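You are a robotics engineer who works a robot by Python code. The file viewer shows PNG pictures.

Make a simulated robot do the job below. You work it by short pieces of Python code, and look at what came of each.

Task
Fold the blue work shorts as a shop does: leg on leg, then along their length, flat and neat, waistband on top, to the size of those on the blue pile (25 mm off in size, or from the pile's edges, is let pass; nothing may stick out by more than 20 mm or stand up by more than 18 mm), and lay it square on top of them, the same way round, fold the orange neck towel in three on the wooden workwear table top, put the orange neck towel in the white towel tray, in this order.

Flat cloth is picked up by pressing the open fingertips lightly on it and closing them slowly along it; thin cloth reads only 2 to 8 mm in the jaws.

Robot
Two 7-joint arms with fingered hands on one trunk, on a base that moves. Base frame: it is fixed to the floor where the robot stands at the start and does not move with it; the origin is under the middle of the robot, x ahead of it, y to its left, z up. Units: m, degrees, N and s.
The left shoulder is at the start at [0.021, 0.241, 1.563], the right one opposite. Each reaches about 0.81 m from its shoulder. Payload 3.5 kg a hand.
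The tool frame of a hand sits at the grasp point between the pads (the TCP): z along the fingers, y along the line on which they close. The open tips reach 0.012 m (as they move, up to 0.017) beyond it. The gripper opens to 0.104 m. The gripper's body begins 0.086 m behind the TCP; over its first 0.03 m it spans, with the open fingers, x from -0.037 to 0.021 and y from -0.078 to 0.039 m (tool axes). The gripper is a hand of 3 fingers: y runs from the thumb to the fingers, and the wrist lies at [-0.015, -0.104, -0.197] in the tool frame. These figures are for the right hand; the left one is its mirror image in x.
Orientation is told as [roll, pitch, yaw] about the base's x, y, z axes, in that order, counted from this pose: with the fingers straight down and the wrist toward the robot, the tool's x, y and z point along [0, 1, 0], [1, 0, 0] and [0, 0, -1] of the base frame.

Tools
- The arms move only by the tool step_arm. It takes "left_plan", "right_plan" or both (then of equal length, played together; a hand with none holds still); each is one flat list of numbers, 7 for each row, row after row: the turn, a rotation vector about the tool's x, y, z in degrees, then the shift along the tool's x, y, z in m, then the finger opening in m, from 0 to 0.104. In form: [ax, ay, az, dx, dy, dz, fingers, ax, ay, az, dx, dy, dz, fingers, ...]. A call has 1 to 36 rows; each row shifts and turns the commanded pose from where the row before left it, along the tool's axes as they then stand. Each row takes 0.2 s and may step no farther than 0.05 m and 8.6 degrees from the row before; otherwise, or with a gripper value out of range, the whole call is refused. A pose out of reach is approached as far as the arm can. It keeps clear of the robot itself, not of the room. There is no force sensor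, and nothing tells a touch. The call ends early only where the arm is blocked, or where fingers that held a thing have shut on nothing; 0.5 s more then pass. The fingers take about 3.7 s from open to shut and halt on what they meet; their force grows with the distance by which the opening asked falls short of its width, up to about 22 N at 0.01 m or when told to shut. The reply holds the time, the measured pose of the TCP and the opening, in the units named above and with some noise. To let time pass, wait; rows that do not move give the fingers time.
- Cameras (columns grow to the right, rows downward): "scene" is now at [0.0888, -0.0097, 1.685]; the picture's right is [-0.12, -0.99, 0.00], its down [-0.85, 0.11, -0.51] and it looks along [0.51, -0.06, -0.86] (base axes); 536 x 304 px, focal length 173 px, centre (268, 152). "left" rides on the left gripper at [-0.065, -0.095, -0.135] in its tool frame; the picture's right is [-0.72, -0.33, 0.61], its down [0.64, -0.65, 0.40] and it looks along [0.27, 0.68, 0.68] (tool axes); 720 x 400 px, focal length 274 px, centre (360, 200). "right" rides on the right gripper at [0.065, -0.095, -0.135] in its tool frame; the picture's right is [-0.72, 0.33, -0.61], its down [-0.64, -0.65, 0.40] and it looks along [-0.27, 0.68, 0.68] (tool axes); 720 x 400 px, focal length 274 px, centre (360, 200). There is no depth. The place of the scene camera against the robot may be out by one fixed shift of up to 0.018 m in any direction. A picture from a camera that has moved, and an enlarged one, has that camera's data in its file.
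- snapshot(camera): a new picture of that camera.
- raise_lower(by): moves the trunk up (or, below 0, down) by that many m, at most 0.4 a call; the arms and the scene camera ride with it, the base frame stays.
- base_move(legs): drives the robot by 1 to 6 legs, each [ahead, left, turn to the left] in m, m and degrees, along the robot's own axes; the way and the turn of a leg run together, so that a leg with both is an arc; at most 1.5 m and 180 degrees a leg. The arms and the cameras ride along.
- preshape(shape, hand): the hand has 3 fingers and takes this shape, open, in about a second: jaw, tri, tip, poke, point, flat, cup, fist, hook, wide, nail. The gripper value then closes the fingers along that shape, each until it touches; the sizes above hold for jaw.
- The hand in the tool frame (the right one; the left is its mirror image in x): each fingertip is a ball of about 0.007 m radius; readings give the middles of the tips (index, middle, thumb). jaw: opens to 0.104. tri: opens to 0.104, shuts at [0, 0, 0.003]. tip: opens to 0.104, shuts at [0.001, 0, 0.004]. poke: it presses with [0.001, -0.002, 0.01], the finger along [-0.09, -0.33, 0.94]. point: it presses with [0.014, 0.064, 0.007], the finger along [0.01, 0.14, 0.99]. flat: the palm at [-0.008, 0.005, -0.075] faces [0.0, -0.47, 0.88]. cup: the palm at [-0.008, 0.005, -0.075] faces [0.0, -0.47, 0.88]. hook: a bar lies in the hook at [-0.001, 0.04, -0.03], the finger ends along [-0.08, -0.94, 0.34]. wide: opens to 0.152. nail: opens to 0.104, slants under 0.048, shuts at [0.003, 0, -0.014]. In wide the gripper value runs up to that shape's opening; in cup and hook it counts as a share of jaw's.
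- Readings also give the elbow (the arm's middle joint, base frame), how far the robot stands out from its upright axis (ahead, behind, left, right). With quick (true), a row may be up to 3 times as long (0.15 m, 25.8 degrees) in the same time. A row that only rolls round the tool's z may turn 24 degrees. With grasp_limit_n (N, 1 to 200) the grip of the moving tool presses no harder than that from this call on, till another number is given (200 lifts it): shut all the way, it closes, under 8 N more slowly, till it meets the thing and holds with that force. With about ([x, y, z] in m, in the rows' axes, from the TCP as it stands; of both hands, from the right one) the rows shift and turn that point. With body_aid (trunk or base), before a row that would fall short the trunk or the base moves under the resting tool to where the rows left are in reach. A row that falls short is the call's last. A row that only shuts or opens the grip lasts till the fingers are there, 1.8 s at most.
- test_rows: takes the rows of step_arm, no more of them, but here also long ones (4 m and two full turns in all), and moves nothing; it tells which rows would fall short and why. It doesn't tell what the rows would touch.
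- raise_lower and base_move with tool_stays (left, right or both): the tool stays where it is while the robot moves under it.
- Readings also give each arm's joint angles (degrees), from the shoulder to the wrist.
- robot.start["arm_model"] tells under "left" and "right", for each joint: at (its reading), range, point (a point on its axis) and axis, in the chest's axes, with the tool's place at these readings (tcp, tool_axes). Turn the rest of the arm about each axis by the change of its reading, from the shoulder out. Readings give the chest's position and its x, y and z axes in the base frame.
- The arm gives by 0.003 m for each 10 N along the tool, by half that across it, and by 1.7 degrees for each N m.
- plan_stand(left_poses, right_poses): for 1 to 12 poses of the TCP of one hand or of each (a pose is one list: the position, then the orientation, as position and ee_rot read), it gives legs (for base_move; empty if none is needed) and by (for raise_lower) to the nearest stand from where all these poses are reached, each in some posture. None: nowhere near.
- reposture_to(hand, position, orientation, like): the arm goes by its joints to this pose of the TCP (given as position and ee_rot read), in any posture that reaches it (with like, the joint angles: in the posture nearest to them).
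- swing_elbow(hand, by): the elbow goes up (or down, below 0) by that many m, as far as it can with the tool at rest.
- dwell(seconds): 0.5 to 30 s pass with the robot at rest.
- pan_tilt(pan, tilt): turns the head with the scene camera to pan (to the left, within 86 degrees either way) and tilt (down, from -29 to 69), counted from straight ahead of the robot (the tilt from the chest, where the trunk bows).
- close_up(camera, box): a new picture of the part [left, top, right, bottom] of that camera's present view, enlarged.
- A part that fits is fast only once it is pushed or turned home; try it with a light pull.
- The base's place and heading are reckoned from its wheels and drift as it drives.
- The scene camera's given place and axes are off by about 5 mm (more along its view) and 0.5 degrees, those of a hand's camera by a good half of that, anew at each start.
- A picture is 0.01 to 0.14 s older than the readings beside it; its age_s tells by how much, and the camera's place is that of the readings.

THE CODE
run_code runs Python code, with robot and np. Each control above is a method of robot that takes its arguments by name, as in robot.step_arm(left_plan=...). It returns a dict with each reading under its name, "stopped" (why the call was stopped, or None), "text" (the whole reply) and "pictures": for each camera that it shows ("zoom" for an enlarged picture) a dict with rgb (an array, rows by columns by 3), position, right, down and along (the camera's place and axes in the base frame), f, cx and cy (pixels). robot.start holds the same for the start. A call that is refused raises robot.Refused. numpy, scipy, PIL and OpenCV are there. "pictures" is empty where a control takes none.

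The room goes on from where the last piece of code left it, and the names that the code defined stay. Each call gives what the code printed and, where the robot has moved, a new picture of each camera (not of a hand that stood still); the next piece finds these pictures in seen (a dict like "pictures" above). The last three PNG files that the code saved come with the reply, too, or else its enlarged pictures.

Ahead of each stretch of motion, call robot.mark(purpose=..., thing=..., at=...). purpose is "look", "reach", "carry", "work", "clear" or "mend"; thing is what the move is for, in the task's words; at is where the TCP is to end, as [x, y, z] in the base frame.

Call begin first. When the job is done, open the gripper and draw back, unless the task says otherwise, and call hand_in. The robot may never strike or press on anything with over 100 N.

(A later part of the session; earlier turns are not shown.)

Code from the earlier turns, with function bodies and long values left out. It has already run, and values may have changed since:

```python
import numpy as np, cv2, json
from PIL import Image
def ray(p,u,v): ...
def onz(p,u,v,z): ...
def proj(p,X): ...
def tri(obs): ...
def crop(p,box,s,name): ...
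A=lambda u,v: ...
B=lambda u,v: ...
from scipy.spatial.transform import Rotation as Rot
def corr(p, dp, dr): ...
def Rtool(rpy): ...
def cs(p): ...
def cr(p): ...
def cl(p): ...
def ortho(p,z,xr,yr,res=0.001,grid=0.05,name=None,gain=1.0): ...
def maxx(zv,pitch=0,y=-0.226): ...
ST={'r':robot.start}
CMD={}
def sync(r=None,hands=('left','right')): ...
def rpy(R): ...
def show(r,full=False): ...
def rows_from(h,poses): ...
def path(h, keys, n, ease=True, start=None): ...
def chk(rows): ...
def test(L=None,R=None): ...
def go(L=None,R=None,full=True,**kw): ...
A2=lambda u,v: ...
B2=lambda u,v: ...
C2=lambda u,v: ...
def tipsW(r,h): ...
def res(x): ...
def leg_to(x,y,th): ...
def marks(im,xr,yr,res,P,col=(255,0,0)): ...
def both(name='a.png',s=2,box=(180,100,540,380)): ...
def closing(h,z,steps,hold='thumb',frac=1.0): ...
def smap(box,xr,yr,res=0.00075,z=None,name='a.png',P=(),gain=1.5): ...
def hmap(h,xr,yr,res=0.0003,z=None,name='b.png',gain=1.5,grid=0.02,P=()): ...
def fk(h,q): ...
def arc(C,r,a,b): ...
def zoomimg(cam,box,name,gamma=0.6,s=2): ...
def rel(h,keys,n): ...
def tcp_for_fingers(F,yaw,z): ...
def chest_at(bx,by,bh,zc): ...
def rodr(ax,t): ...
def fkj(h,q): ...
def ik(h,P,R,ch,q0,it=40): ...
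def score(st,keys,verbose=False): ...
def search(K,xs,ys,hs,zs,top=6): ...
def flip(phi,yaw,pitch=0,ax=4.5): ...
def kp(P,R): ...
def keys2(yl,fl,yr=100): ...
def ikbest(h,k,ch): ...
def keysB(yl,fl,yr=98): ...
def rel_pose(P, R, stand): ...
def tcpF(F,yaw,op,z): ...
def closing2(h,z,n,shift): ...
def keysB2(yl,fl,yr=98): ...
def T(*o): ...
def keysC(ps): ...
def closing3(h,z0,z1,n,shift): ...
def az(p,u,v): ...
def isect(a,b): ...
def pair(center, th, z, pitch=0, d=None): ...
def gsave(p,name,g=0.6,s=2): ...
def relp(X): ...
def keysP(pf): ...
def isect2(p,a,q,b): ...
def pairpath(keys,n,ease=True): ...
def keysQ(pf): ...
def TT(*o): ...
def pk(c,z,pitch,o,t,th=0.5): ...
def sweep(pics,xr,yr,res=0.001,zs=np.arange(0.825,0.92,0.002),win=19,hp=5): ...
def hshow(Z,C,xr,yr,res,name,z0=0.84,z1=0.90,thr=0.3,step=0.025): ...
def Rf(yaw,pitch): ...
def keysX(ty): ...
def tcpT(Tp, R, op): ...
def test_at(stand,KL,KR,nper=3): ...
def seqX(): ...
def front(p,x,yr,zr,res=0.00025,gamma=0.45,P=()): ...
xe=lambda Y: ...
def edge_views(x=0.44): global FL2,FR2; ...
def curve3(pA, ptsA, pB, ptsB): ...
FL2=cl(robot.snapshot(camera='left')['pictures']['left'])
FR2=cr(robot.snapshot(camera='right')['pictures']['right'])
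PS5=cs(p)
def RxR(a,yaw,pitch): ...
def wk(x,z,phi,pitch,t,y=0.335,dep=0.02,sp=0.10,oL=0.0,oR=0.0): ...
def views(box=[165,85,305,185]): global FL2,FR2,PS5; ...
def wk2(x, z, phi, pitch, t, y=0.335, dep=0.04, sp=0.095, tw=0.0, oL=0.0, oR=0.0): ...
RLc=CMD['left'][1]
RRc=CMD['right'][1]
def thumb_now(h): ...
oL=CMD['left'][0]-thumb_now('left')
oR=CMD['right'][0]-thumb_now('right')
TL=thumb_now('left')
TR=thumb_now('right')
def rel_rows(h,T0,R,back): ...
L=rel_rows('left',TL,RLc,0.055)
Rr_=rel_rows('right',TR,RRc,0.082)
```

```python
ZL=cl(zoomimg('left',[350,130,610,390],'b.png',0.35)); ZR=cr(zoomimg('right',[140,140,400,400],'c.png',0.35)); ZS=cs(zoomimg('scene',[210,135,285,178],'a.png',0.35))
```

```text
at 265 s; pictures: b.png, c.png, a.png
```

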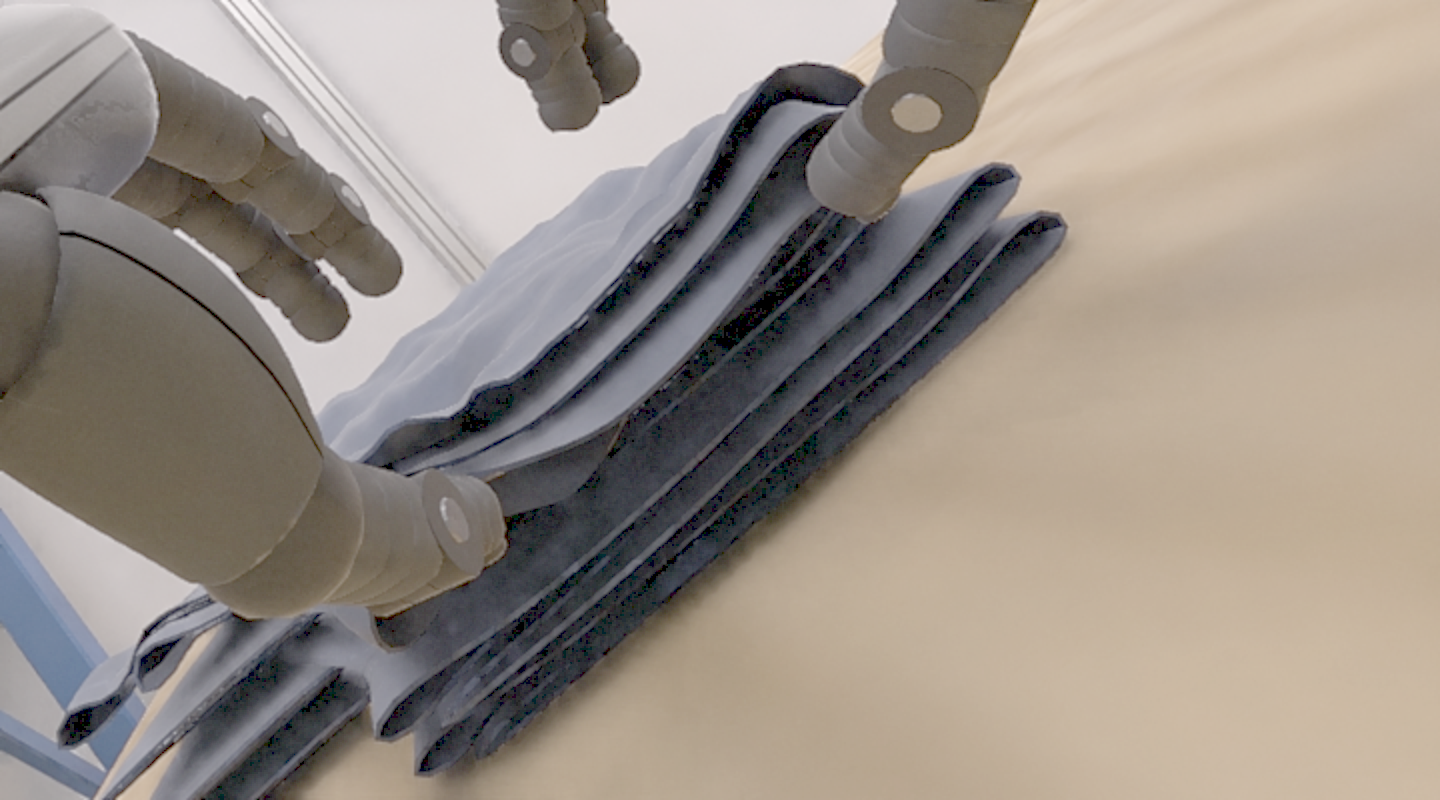

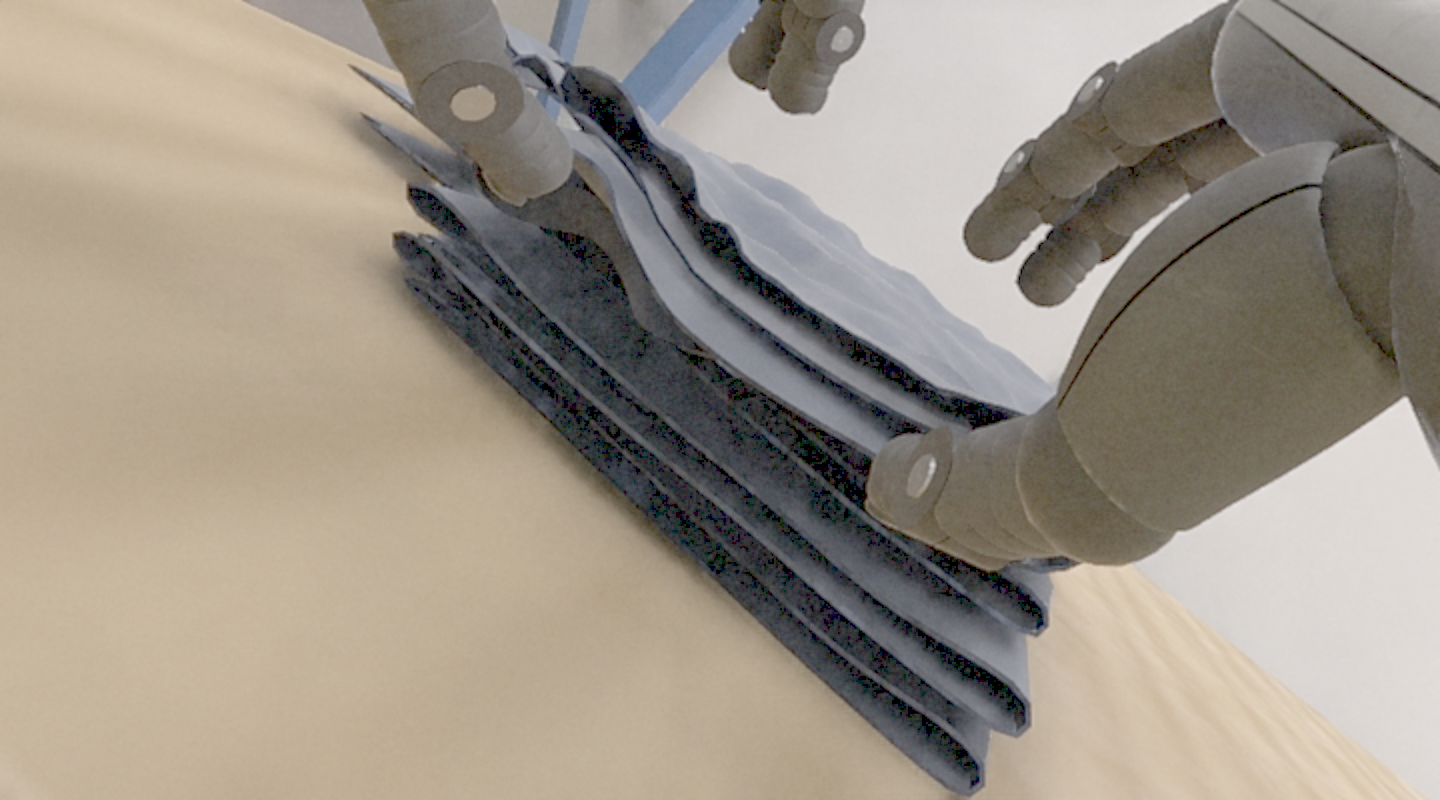

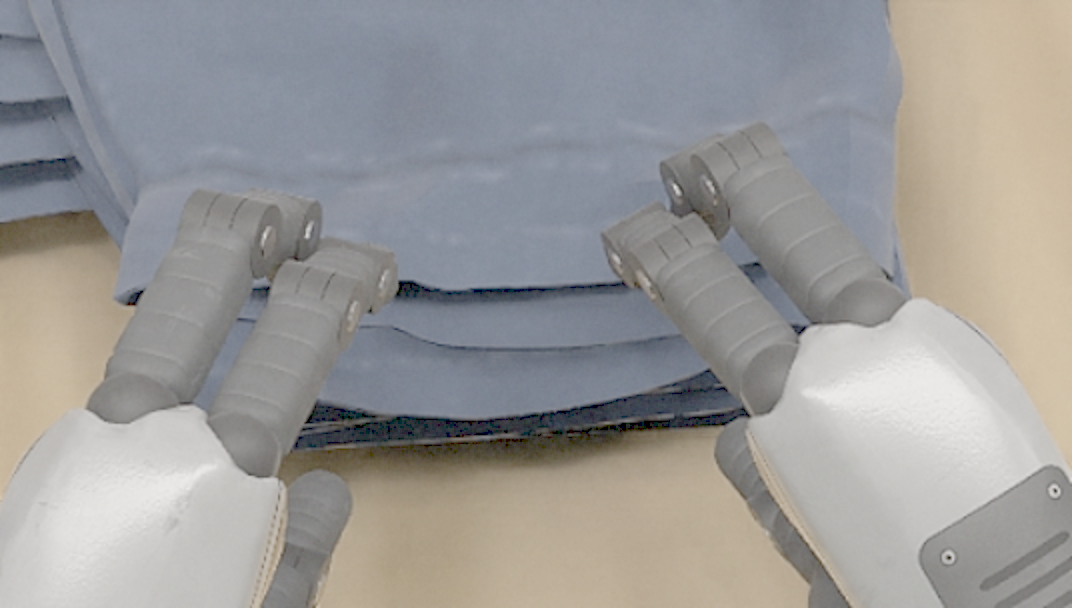

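```python
print('C'); curve3(ZS,[(330,402),(400,415),(480,419),(560,411),(640,393),(700,372)],ZL,[(490,478),(560,451),(620,420),(680,365),(740,295),(790,232),(820,208)])
print('B'); curve3(ZS,[(390,326),(440,344),(520,349),(600,344),(670,335)],ZL,[(410,472),(470,452),(530,425),(600,365),(680,288),(750,205),(800,140)])
print('A'); curve3(ZS,[(400,281),(450,289),(520,287),(600,282)],ZL,[(410,420),(470,398),(510,378),(580,320),(650,245),(695,200),(740,115),(790,66)])
print('pile2'); curve3(ZS,[(310,423),(400,421),(690,395),(720,388)],ZL,[(385,725),(460,655),(600,548),(760,405),(900,270),(980,170)])
print('pile bottom'); curve3(ZS,[(310,448),(450,444),(600,432),(720,423)],ZL,[(480,758),(600,660),(760,520),(900,400),(1060,245)])
print('top L',TT((ZS,113,297),(ZR,562,80)))
```

```text
C
(330, 402) [0.3852 0.3306 0.8458] 8.8
(400, 415) [0.3822 0.3173 0.8421] 0.1
(480, 419) [0.3815 0.2989 0.8374] 0.2
(560, 411) [0.3813 0.2794 0.838 ] 0.2
(640, 393) [0.383  0.2598 0.8402] 0.2
(700, 372) [0.3863 0.2449 0.8418] 0.1
B
(390, 326) [0.4043 0.3187 0.8466] 0.2
(440, 344) [0.3985 0.3068 0.8457] 0.1
(520, 349) [0.3948 0.2877 0.8464] 0.3
(600, 344) [0.3935 0.2683 0.8475] 0.2
(670, 335) [0.3928 0.2513 0.8499] 0.2
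A
(400, 281) [0.4107 0.3146 0.8569] 0.2
(450, 289) [0.408  0.3029 0.8555] 0.3
(520, 287) [0.4068 0.286  0.8553] 0.4
(600, 282) [0.4049 0.2667 0.8575] 0.1
pile2
(310, 423) [0.3944 0.3429 0.8188] 0.5
(400, 421) [0.3932 0.3209 0.8175] 0.2
(690, 395) [0.3922 0.2481 0.8184] 0.1
(720, 388) [0.3936 0.2405 0.8181] 0.5
pile bottom
(310, 448) [0.3971 0.3466 0.7994] 0.2
(450, 444) [0.3943 0.3107 0.7996] 0.4
(600, 432) [0.3939 0.2722 0.7989] 0.3
(720, 423) [0.3933 0.2411 0.7986] 0.3
top L ([0.4107, 0.3816, 0.8618], [[0.2, -0.2], [-0.1, -0.1]])
at 265 s; pictures: none, as the robot has not moved
```

```python
print(ZL['position'],ZR['position'])
Image.fromarray(np.vstack([front(ZL,0.65,(0.10,0.52),(0.83,0.91),0.00035),front(ZR,0.65,(0.10,0.52),(0.83,0.91),0.00035)])).save('a.png')
ZS=cs(zoomimg('scene',[180,88,285,160],'b.png',0.5))
```

```text
[0.19662089 0.32737921 0.8803633 ] [0.19869661 0.22565879 0.876135  ]
at 265 s; pictures: a.png, b.png
```

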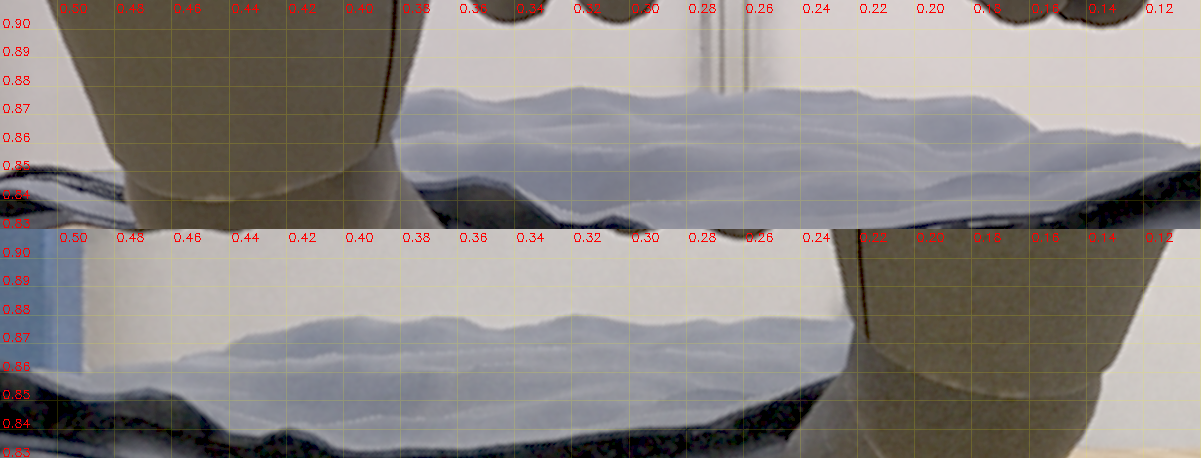

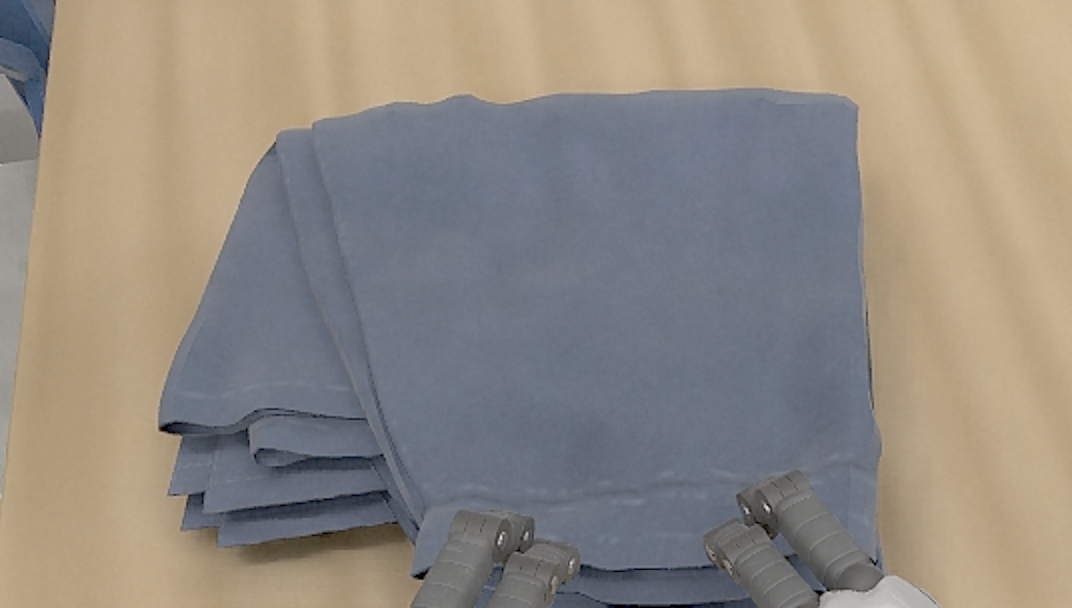

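```python
robot.mark(purpose='work',thing='blue work shorts',at=[0.635,0.177,0.872])
RN=Rf(30,-35); RLn=Rf(-20,-54)
oo=0.045
L=path('left',[(tcpT([0.357,0.337,0.848],RLn,oo),RLn,oo,4),(tcpT([0.36,0.294,0.8405],RLn,oo),RLn,oo,5),(tcpT([0.384,0.292,0.8405],RLn,oo),RLn,oo,5),(tcpT([0.35,0.30,0.846],RLn,oo),RLn,oo,6)],20,False)
Rr_=path('right',[((0.39,0.205,0.925),Rf(26,-50),0.03,4),((0.55,0.155,0.92),RN,0.0,6),((0.63,0.148,0.874),RN,0.0,5),((0.632,0.172,0.874),RN,0.0,5)],20,False)
test(L,Rr_)
```

```text
L (20, np.float64(0.33), np.float64(0.0127))
R (20, np.float64(2.59), np.float64(0.0349))
every row is in reach
left fingertips at the last pose, as now bent (base frame): [[0.382, 0.282, 0.894], [0.388, 0.298, 0.894], [0.351, 0.3, 0.847]]
right fingertips at the last pose, as now bent (base frame): [[0.653, 0.19, 0.886], [0.661, 0.175, 0.886], [0.614, 0.16, 0.853]]
at 265 s; pictures: scene
```

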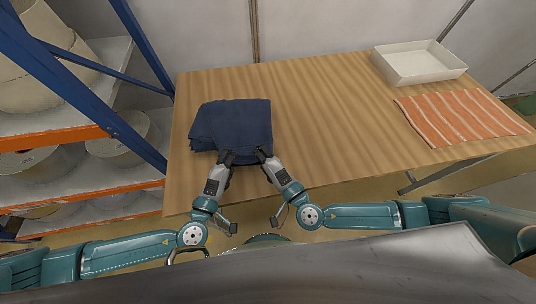

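```python
Rr_=path('right',[((0.39,0.205,0.925),Rf(26,-50),0.03,4),((0.55,0.155,0.92),RN,0.0,6),((0.63,0.148,0.868),RN,0.0,5),((0.632,0.171,0.868),RN,0.0,5)],20,False)
r=go(L,Rr_); views([175,85,295,180])
Image.fromarray(ortho(PS5,0.865,(0.33,0.74),(0.12,0.56),0.0005,0.05,None,1.8)).save('b.png')
gsave(FR2,'c.png',0.45)
```

```text
t 269.7 stopped None
  left [0.3653, 0.2942, 0.8726] [0.0, -54.0, -20.1] open 0.0433 elbow [0.119, 0.64, 1.01] q [25.0, 32.7, -90.3, 105.0, -78.8, -64.0, 109.2]
     tips [[-0.0056, 0.0295, 0.0033], [0.0116, 0.0292, 0.004], [0.0007, -0.0314, 0.003]] cmd [0.3646 0.2947 0.8724]
  right [0.6332, 0.1698, 0.8664] [-0.1, -34.8, 30.0] open 0.0 elbow [0.254, -0.088, 1.073] q [50.8, 26.8, -71.4, 65.5, -36.2, -9.1, 94.6]
     tips [[0.0059, 0.0017, 0.0038], [-0.0106, 0.0018, 0.0031], [-0.0009, -0.003, 0.0011]] cmd [0.632 0.171 0.868]
  base [-0.0105, 0.2537, 1.5] out [0.67, 0.24, 0.44, 0.43] chest [0.0165, 0.2576, 1.2643] [0.996, 0.0262, -0.0855] travel [-0.358, 0.396]
at 270 s; pictures: scene, right, left, a.png, b.png, c.png
```

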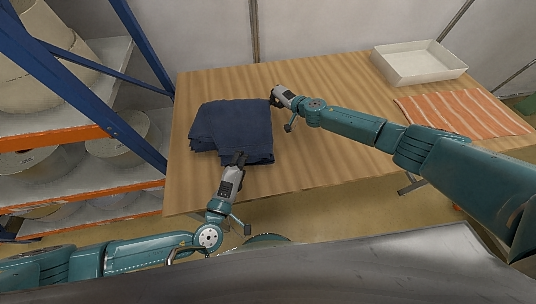

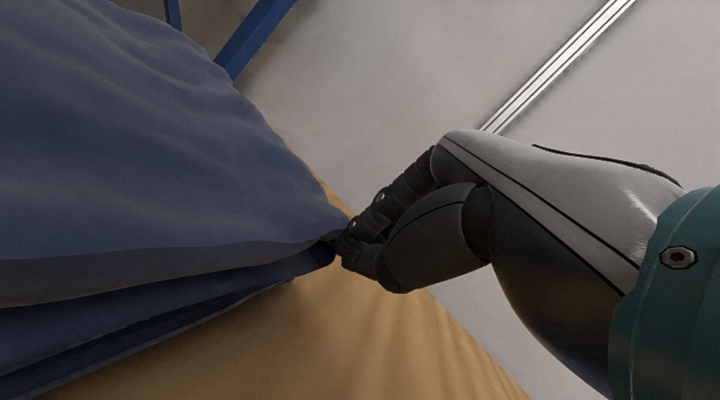

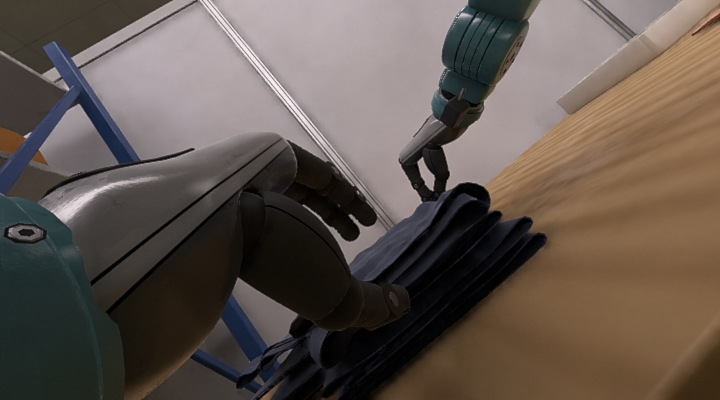

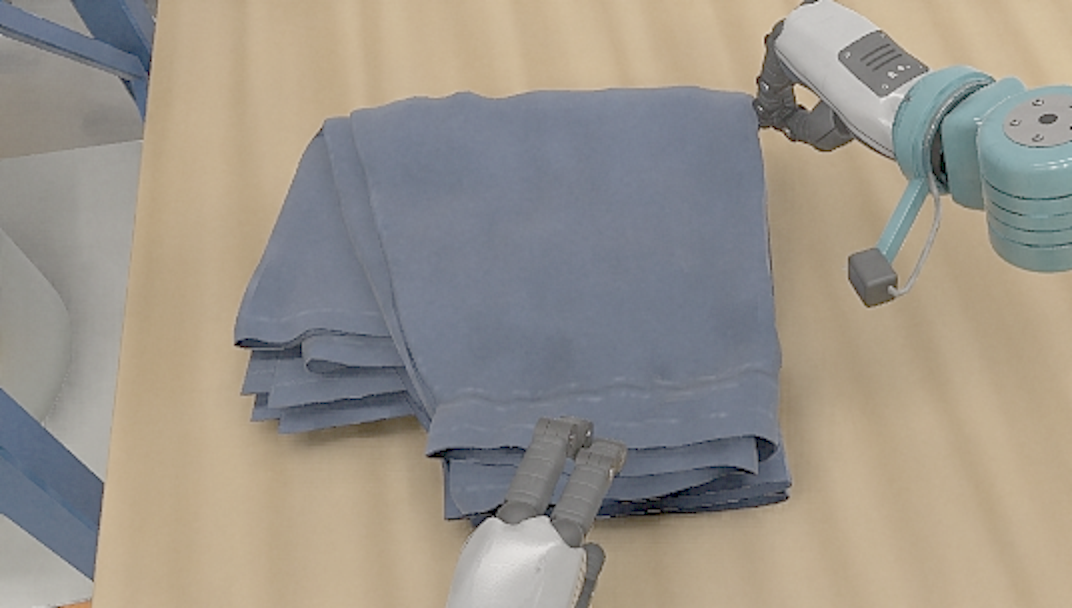

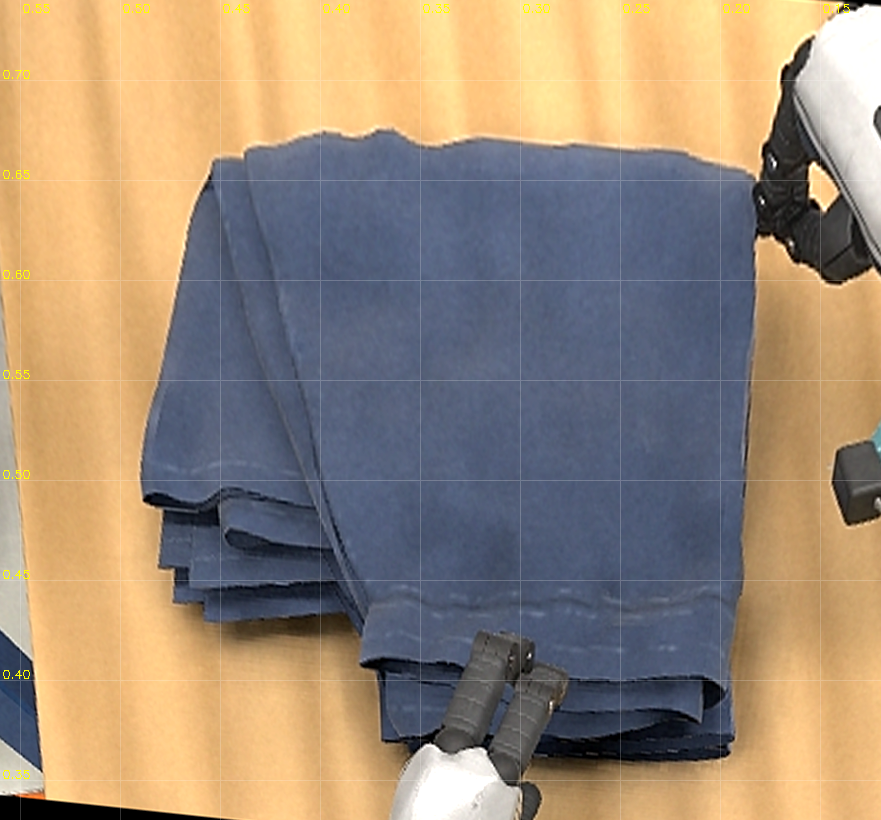

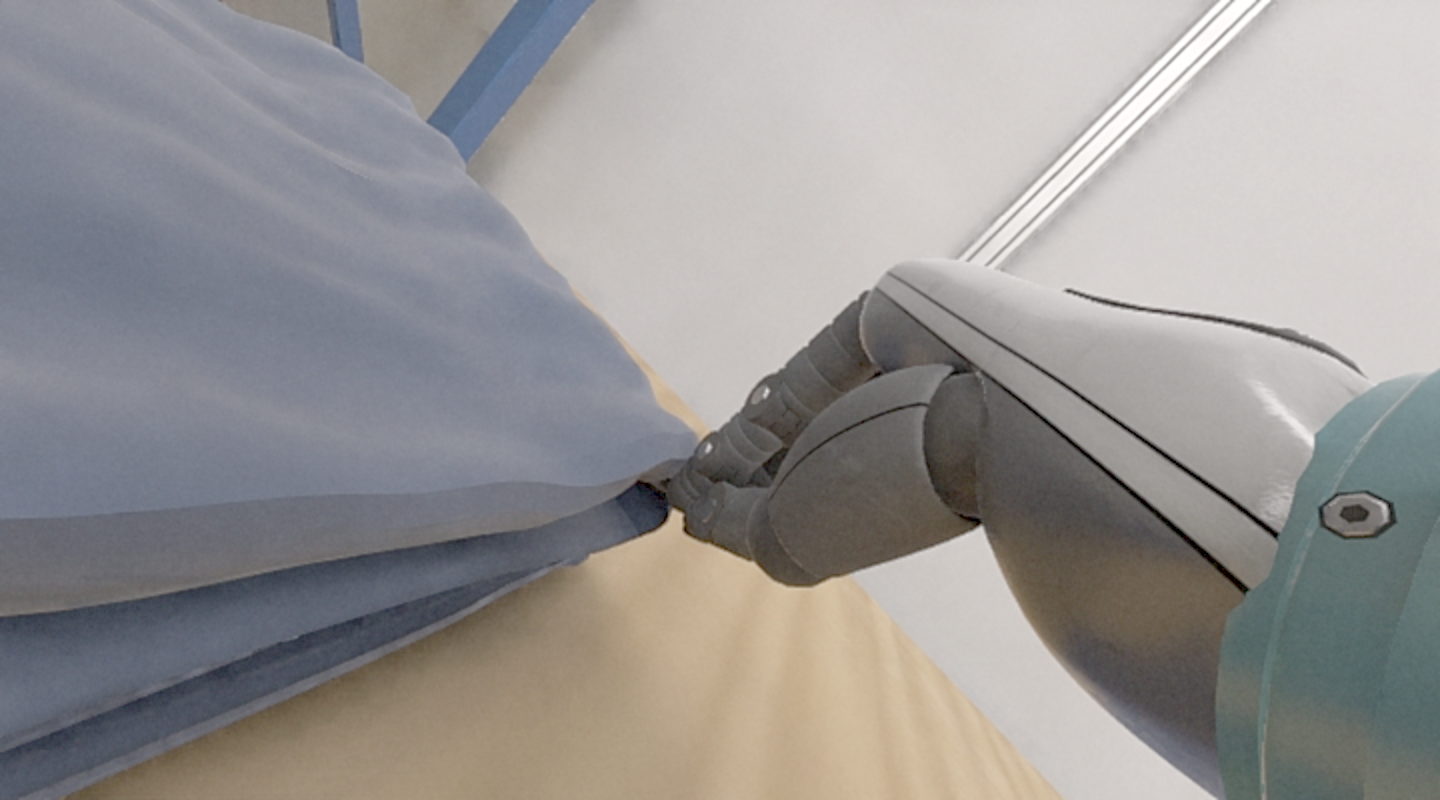

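```python
ZL0=cl(robot.close_up(camera='left',box=[330,140,570,380])['pictures']['zoom'])
Rr_=path('right',[((0.632,0.177,0.868),RN,0.0,2),((0.634,0.17,0.90),RN,0.0,3),((0.646,0.235,0.905),RN,0.0,4),((0.646,0.24,0.858),RN,0.0,4),((0.646,0.24,0.856),RN,0.0,2),((0.646,0.255,0.915),RN,0.0,4)],19,False)
test(None,Rr_)
r=go(None,Rr_); views([175,85,295,180])
ZL=cl(robot.close_up(camera='left',box=[330,140,570,380])['pictures']['zoom'])
Image.fromarray(ortho(PS5,0.865,(0.33,0.74),(0.12,0.56),0.0005,0.05,None,1.8)).save('b.png')
Image.fromarray(np.vstack([front(ZL0,0.65,(0.10,0.52),(0.83,0.91),0.00035),front(ZL,0.65,(0.10,0.52),(0.83,0.91),0.00035),front(ZL,0.40,(0.10,0.52),(0.80,0.89),0.00035)])).save('c.png')
```

```text
R (19, np.float64(0.0), np.float64(0.0241))
every row is in reach
right fingertips at the last pose, as now bent (base frame): [[0.647, 0.261, 0.911], [0.656, 0.246, 0.912], [0.647, 0.252, 0.911]]
t 274.2 stopped None
  left [0.3655, 0.2942, 0.8729] [0.0, -54.1, -20.1] open 0.0433 elbow [0.119, 0.64, 1.01] q [25.0, 32.7, -90.3, 105.0, -78.7, -64.0, 109.2]
     tips [[-0.0056, 0.0295, 0.0033], [0.0116, 0.0292, 0.004], [0.0007, -0.0314, 0.003]] cmd [0.3646 0.2947 0.8724]
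  right [0.6473, 0.2542, 0.913] [0.0, -34.8, 29.9] open 0.0 elbow [0.299, -0.044, 1.113] q [64.2, 18.6, -87.1, 65.1, -20.6, -20.2, 93.2]
     tips [[0.0059, -0.0018, 0.003], [-0.0134, 0.0026, 0.0038], [-0.0026, 0.0013, -0.0006]] cmd [0.646 0.255 0.915]
  base [-0.0105, 0.2537, 1.5] out [0.69, 0.24, 0.44, 0.38] chest [0.0164, 0.2578, 1.2644] [0.996, 0.0262, -0.0854] travel [-0.358, 0.396]
at 274 s; pictures: scene, right, a.png, b.png, c.png
```

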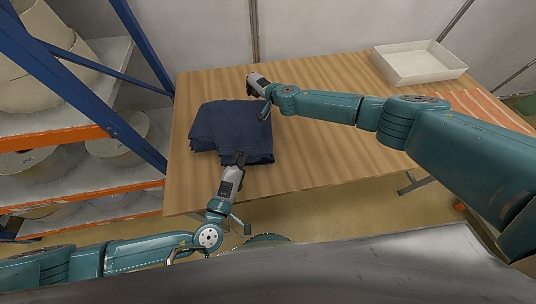

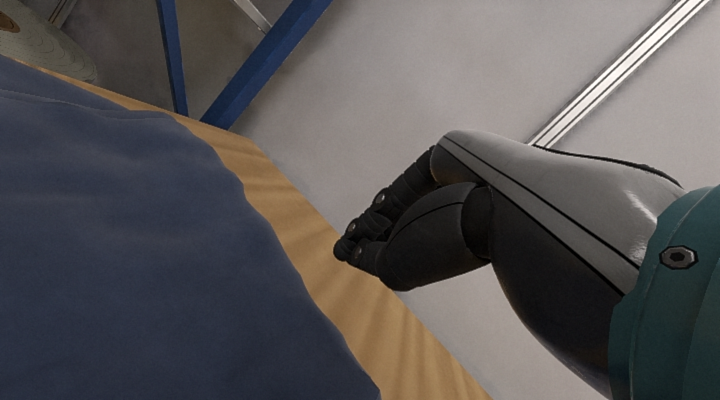

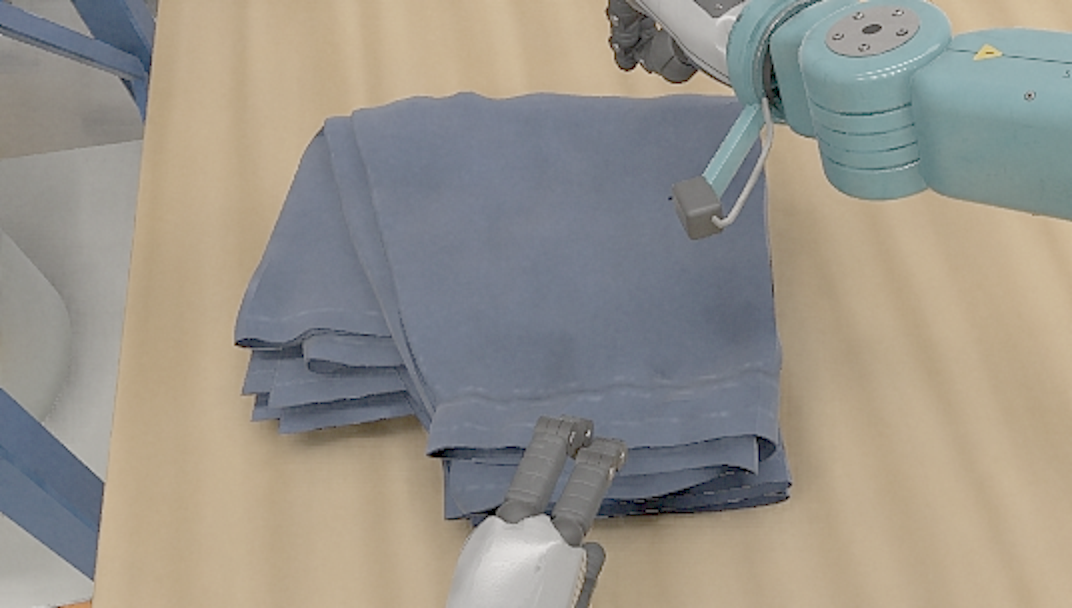

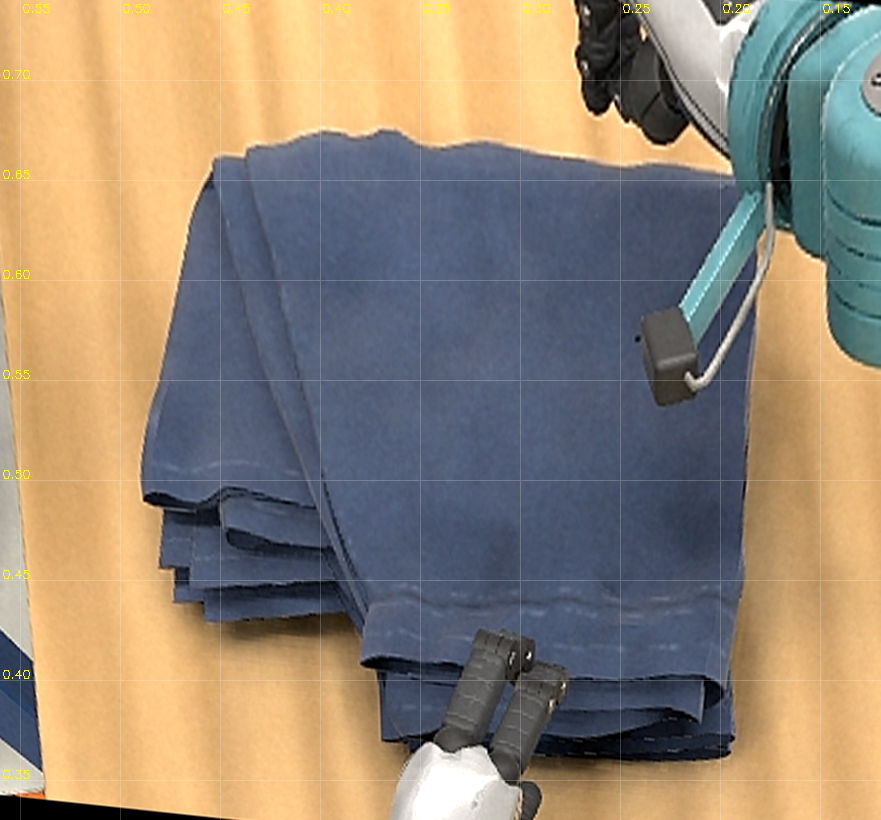

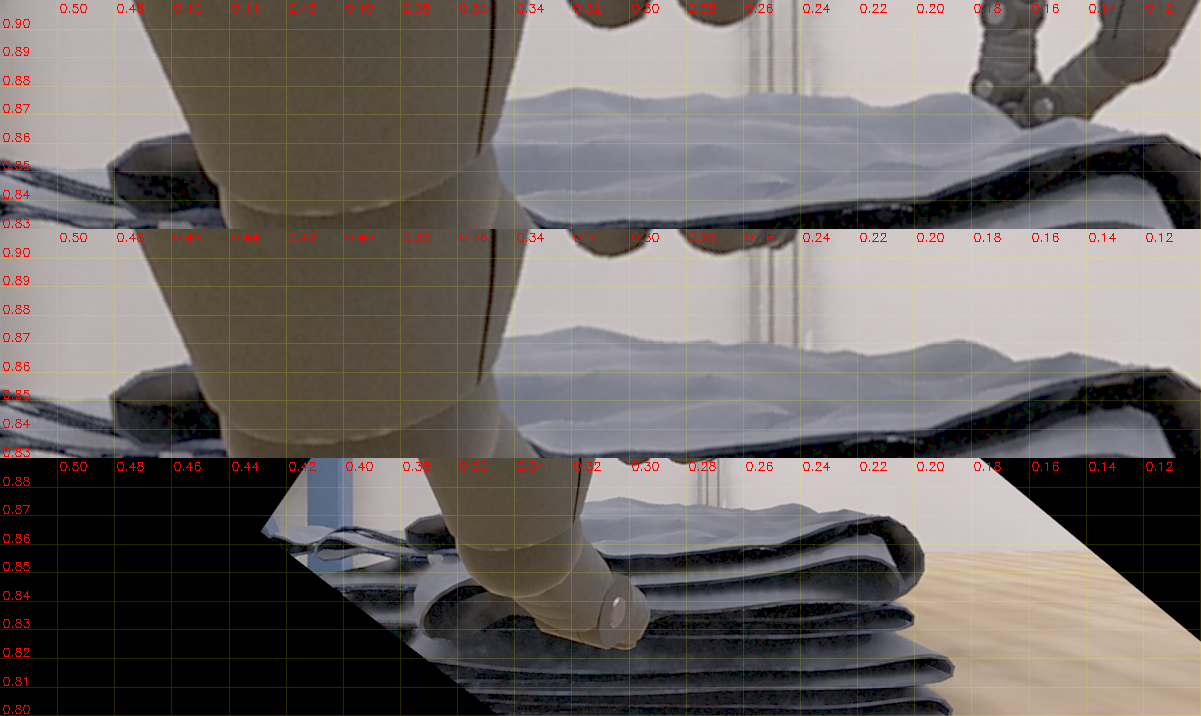

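```python
robot.mark(purpose='work',thing='blue work shorts',at=[0.653,0.35,0.857])
RNl=Rf(-22,-37); RNr=Rf(28,-39)
L=path('left',[((0.385,0.335,0.93),Rf(-20,-50),0.03,4),((0.56,0.385,0.935),RNl,0.0,6),((0.65,0.395,0.905),RNl,0.0,4),((0.652,0.395,0.858),RNl,0.0,4),((0.652,0.395,0.856),RNl,0.0,2),((0.625,0.40,0.94),RNl,0.01,5)],25,False)
Rr_=path('right',[((0.648,0.28,0.917),RNr,0.0,10),((0.65,0.31,0.905),RNr,0.0,4),((0.651,0.313,0.858),RNr,0.0,4),((0.651,0.313,0.856),RNr,0.0,2),((0.62,0.285,0.94),RNr,0.01,5)],25,False)
test(L,Rr_)
```

```text
L (25, np.float64(2.19), np.float64(0.0371))
R (25, np.float64(0.45), np.float64(0.0308))
every row is in reach
left fingertips at the last pose, as now bent (base frame): [[0.647, 0.384, 0.955], [0.653, 0.4, 0.955], [0.604, 0.408, 0.92]]
right fingertips at the last pose, as now bent (base frame): [[0.619, 0.289, 0.935], [0.632, 0.275, 0.937], [0.624, 0.282, 0.939]]
at 274 s; pictures: scene
```

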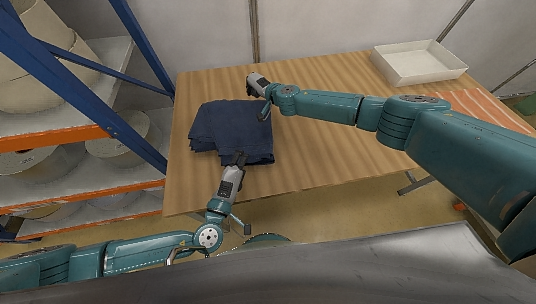

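```python
r=go(L,Rr_); views([175,85,295,180])
Image.fromarray(ortho(PS5,0.865,(0.33,0.74),(0.12,0.56),0.0005,0.05,None,1.8)).save('b.png')
both('c.png',2,(0,0,720,400))
```

```text
t 279.7 stopped None
  left [0.6258, 0.3998, 0.9407] [0.1, -36.9, -22.1] open 0.0113 elbow [0.243, 0.663, 1.123] q [61.3, 37.0, -82.3, 83.2, -20.8, -23.5, 92.1]
     tips [[-0.005, 0.0117, 0.0036], [0.0108, 0.012, 0.0036], [-0.0005, -0.0137, 0.0017]] cmd [0.625 0.4   0.94 ]
  right [0.6208, 0.2841, 0.9382] [0.0, -38.9, 28.0] open 0.0074 elbow [0.288, -0.045, 1.097] q [60.0, 18.7, -82.1, 75.6, -23.2, -30.7, 89.1]
     tips [[0.0067, 0.0118, 0.0041], [-0.0116, 0.0124, 0.0045], [-0.0016, -0.014, 0.003]] cmd [0.62  0.285 0.94 ]
  base [-0.0105, 0.2537, 1.5] out [0.68, 0.24, 0.47, 0.38] chest [0.0165, 0.2578, 1.2641] [0.996, 0.0263, -0.0856] travel [-0.358, 0.396]
at 280 s; pictures: scene, right, left, a.png, b.png
```

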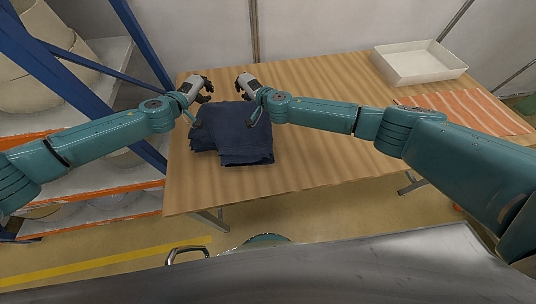

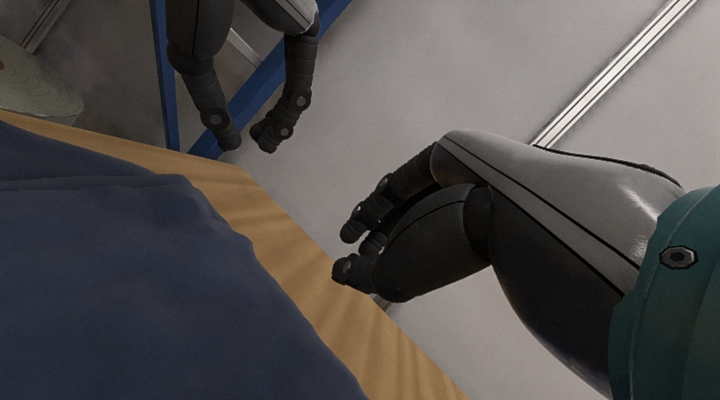

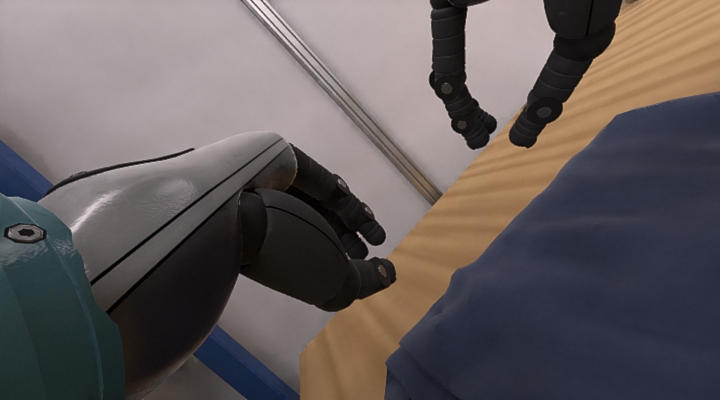

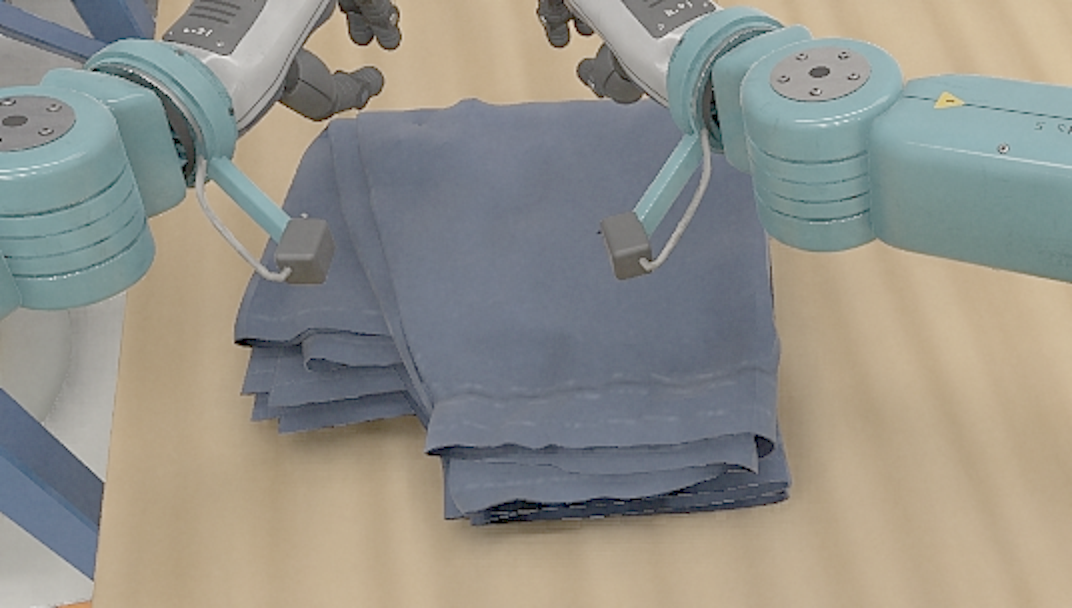

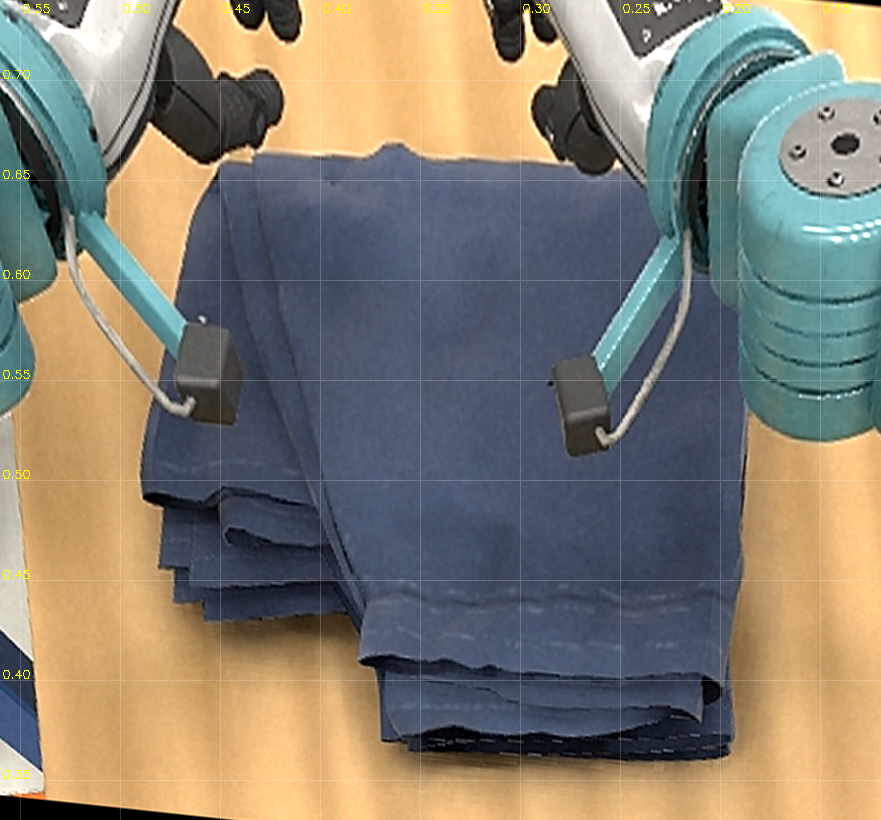

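```python
print('bump',TT((PS5,468,99),(FL2,920,537),(FR2,500,480)))
print('foldR',TT((FL2,1235,230),(PS5,757,100)))
p=robot.snapshot(camera='scene')['pictures']['scene']; SN=cs(p)
Z1=cs(zoomimg('scene',[350,20,536,160],'a.png',0.8)); Z2=cs(zoomimg('scene',[380,140,536,260],'b.png',0.6))
```

```text
bump ([0.6612, 0.3607, 0.8695], [[1.9, 1.0], [-2.4, 0.1], [-0.5, -0.9]])
foldR ([0.6443, 0.181, 0.8677], [[-0.0, -0.0], [-0.0, 0.0]])
at 280 s; pictures: a.png, b.png
```

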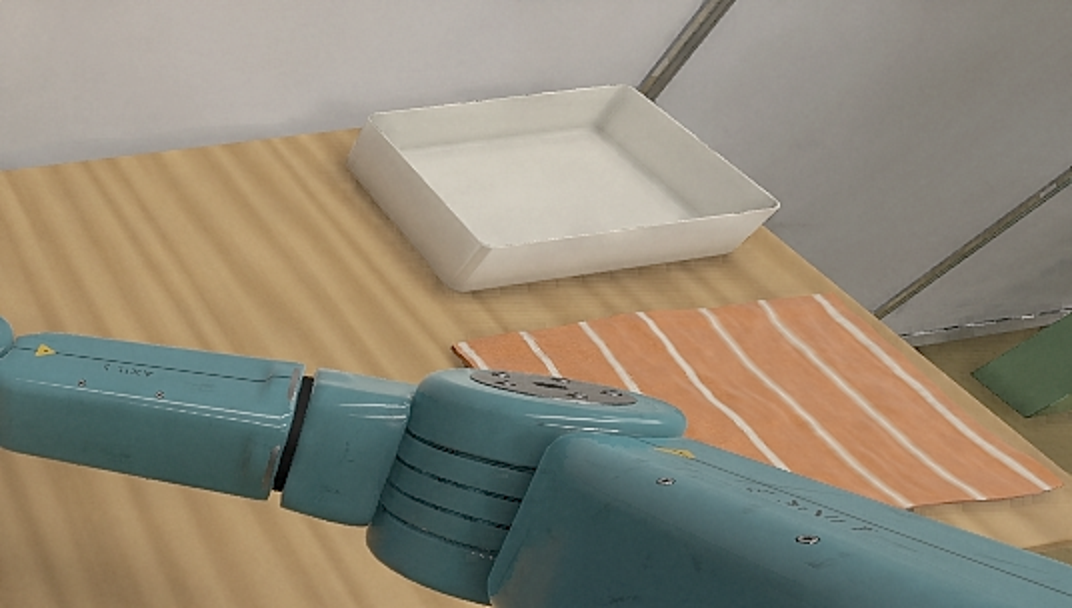

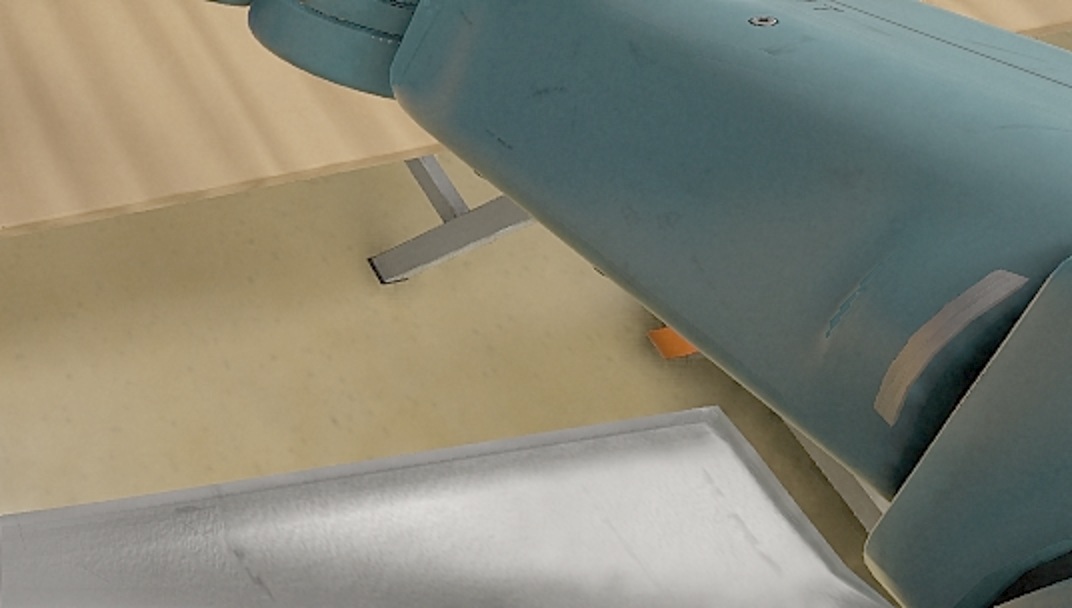

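```python
print('foot',onz(Z2,655/2,345/2,0.0),'table leg',onz(Z2,378/2,272/2,0))
for z in (0.0,0.1,0.2): print(z,[onz(SN,u,v,z).round(2).tolist() for u,v in [(466,194),(536,250),(536,170),(490,226)]])
for nm,(u,v) in dict(FL=(453,347),FR=(824,293),NR=(1064,485)).items(): print(nm,onz(Z1,u/2,v/2,0.805).round(3))
for nm,(u,v) in dict(NL=(487,247),NR=(779,205),FR=(628,85),FL=(372,114)).items(): print('rim',nm,onz(Z1,u/2,v/2,0.852).round(3))
for nm,(u,v) in dict(NL=(462,292),NR=(727,254),FL=(348,163),FRin=(600,128)).items(): print('base',nm,onz(Z1,u/2,v/2,0.803).round(3))
print('table right edge',[onz(Z1,u/2,v/2,0.8025).round(3).tolist() for u,v in [(765,226),(880,320),(1060,460)]])
def keysT(side,yn,yf):
    # side +1: the left edge folds to the right; near grip with the inner hand, far grip with the outer hand
    y0=-0.425 if side>0 else -0.85; K={}
    near,far=('right','left') if side>0 else ('left','right')
    for h,x,yw,dy in ((near,0.41,yn,-0.01),(far,0.635,yf,0.01)):
        K[h]=[[x+(0.03 if side<0 else 0),y0+dy,0.815,0,0,side*yw]]
        for d,z,ph in ((0.15,0.95,20),(0.27,0.83,45)):
            R=Rot.from_euler('x',side*ph,degrees=True).as_matrix()@Rf(side*yw,0)
            K[h].append([round(float(v),3) for v in kp([x+0.015,y0+dy-side*d,z],R)])
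    return K
search(keysT(1,85,60),[0.0,0.06,0.12],[-0.65,-0.75,-0.85],[15,30,45],[1.165,1.264])
```

```text
foot [ 0.26173807 -1.20284596  0.        ] table leg [ 0.4131945  -0.84101214  0.        ]
0.0 [[0.35, -1.37, 0.0], [-0.06, -1.58, 0.0], [0.49, -2.11, 0.0], [0.11, -1.38, 0.0]]
0.1 [[0.34, -1.25, 0.1], [-0.05, -1.45, 0.1], [0.46, -1.94, 0.1], [0.11, -1.27, 0.1]]
0.2 [[0.32, -1.14, 0.2], [-0.03, -1.32, 0.2], [0.43, -1.77, 0.2], [0.11, -1.15, 0.2]]
FL [ 0.654 -0.39   0.805]
FR [ 0.69  -0.835  0.805]
NR [ 0.421 -0.867  0.805]
rim NL [ 0.748 -0.443  0.852]
rim NR [ 0.782 -0.799  0.852]
rim FR [ 1.035 -0.779  0.852]
rim FL [ 1.007 -0.428  0.852]
base NL [ 0.737 -0.442  0.803]
base NR [ 0.766 -0.776  0.803]
base FL [ 0.987 -0.414  0.803]
base FRin [ 1.026 -0.777  0.803]
table right edge [[0.81, -0.855, 0.802], [0.646, -0.869, 0.802], [0.45, -0.894, 0.802]]
[(-344.2, 0.12, -0.85, 15, 1.165), (-517.3, 0.0, -0.85, 15, 1.264), (-553.8, 0.12, -0.85, 15, 1.264), (-596.2, 0.12, -0.75, 15, 1.264), (-620.0, 0.06, -0.85, 15, 1.165), (-632.4, 0.06, -0.75, 15, 1.165)]
right [0.41, -0.435, 0.815, 0, 0, 85] [ 68. -23. -85.  47.  49. -52.  12.] 0.1721 0.0 [ 0.443 -0.863  1.027]
right [0.425, -0.585, 0.95, 1.8, -19.9, 84.7] [ 72.   8. -78. 115.  38. -58.  35.] 0.0 29.0 [ 0.523 -1.005  1.026]
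right [0.425, -0.705, 0.83, 5.0, -44.8, 82.9] [ 35.  39. -76. 118.   4.  -5.  34.] 0.0 26.0 [ 0.412 -1.195  0.937]
left [0.635, -0.415, 0.815, 0, 0, 60] [ 44.  14. -21.  83.  -8. -93.  58.] 0.0 21.8 [ 0.301 -0.486  0.935]
left [0.65, -0.565, 0.95, 10.3, -17.2, 58.4] [  50.  -17.  -25.   85.  -54. -108.   44.] 0.0 6.2 [ 0.357 -0.64   0.961]
left [0.65, -0.685, 0.83, 26.6, -37.8, 50.8] [  57.  -23.  -57.   22.  -47. -106.   88.] 0.1685 -3.3 [ 0.372 -0.678  0.993]
at 280 s; pictures: none, as the robot has not moved
```

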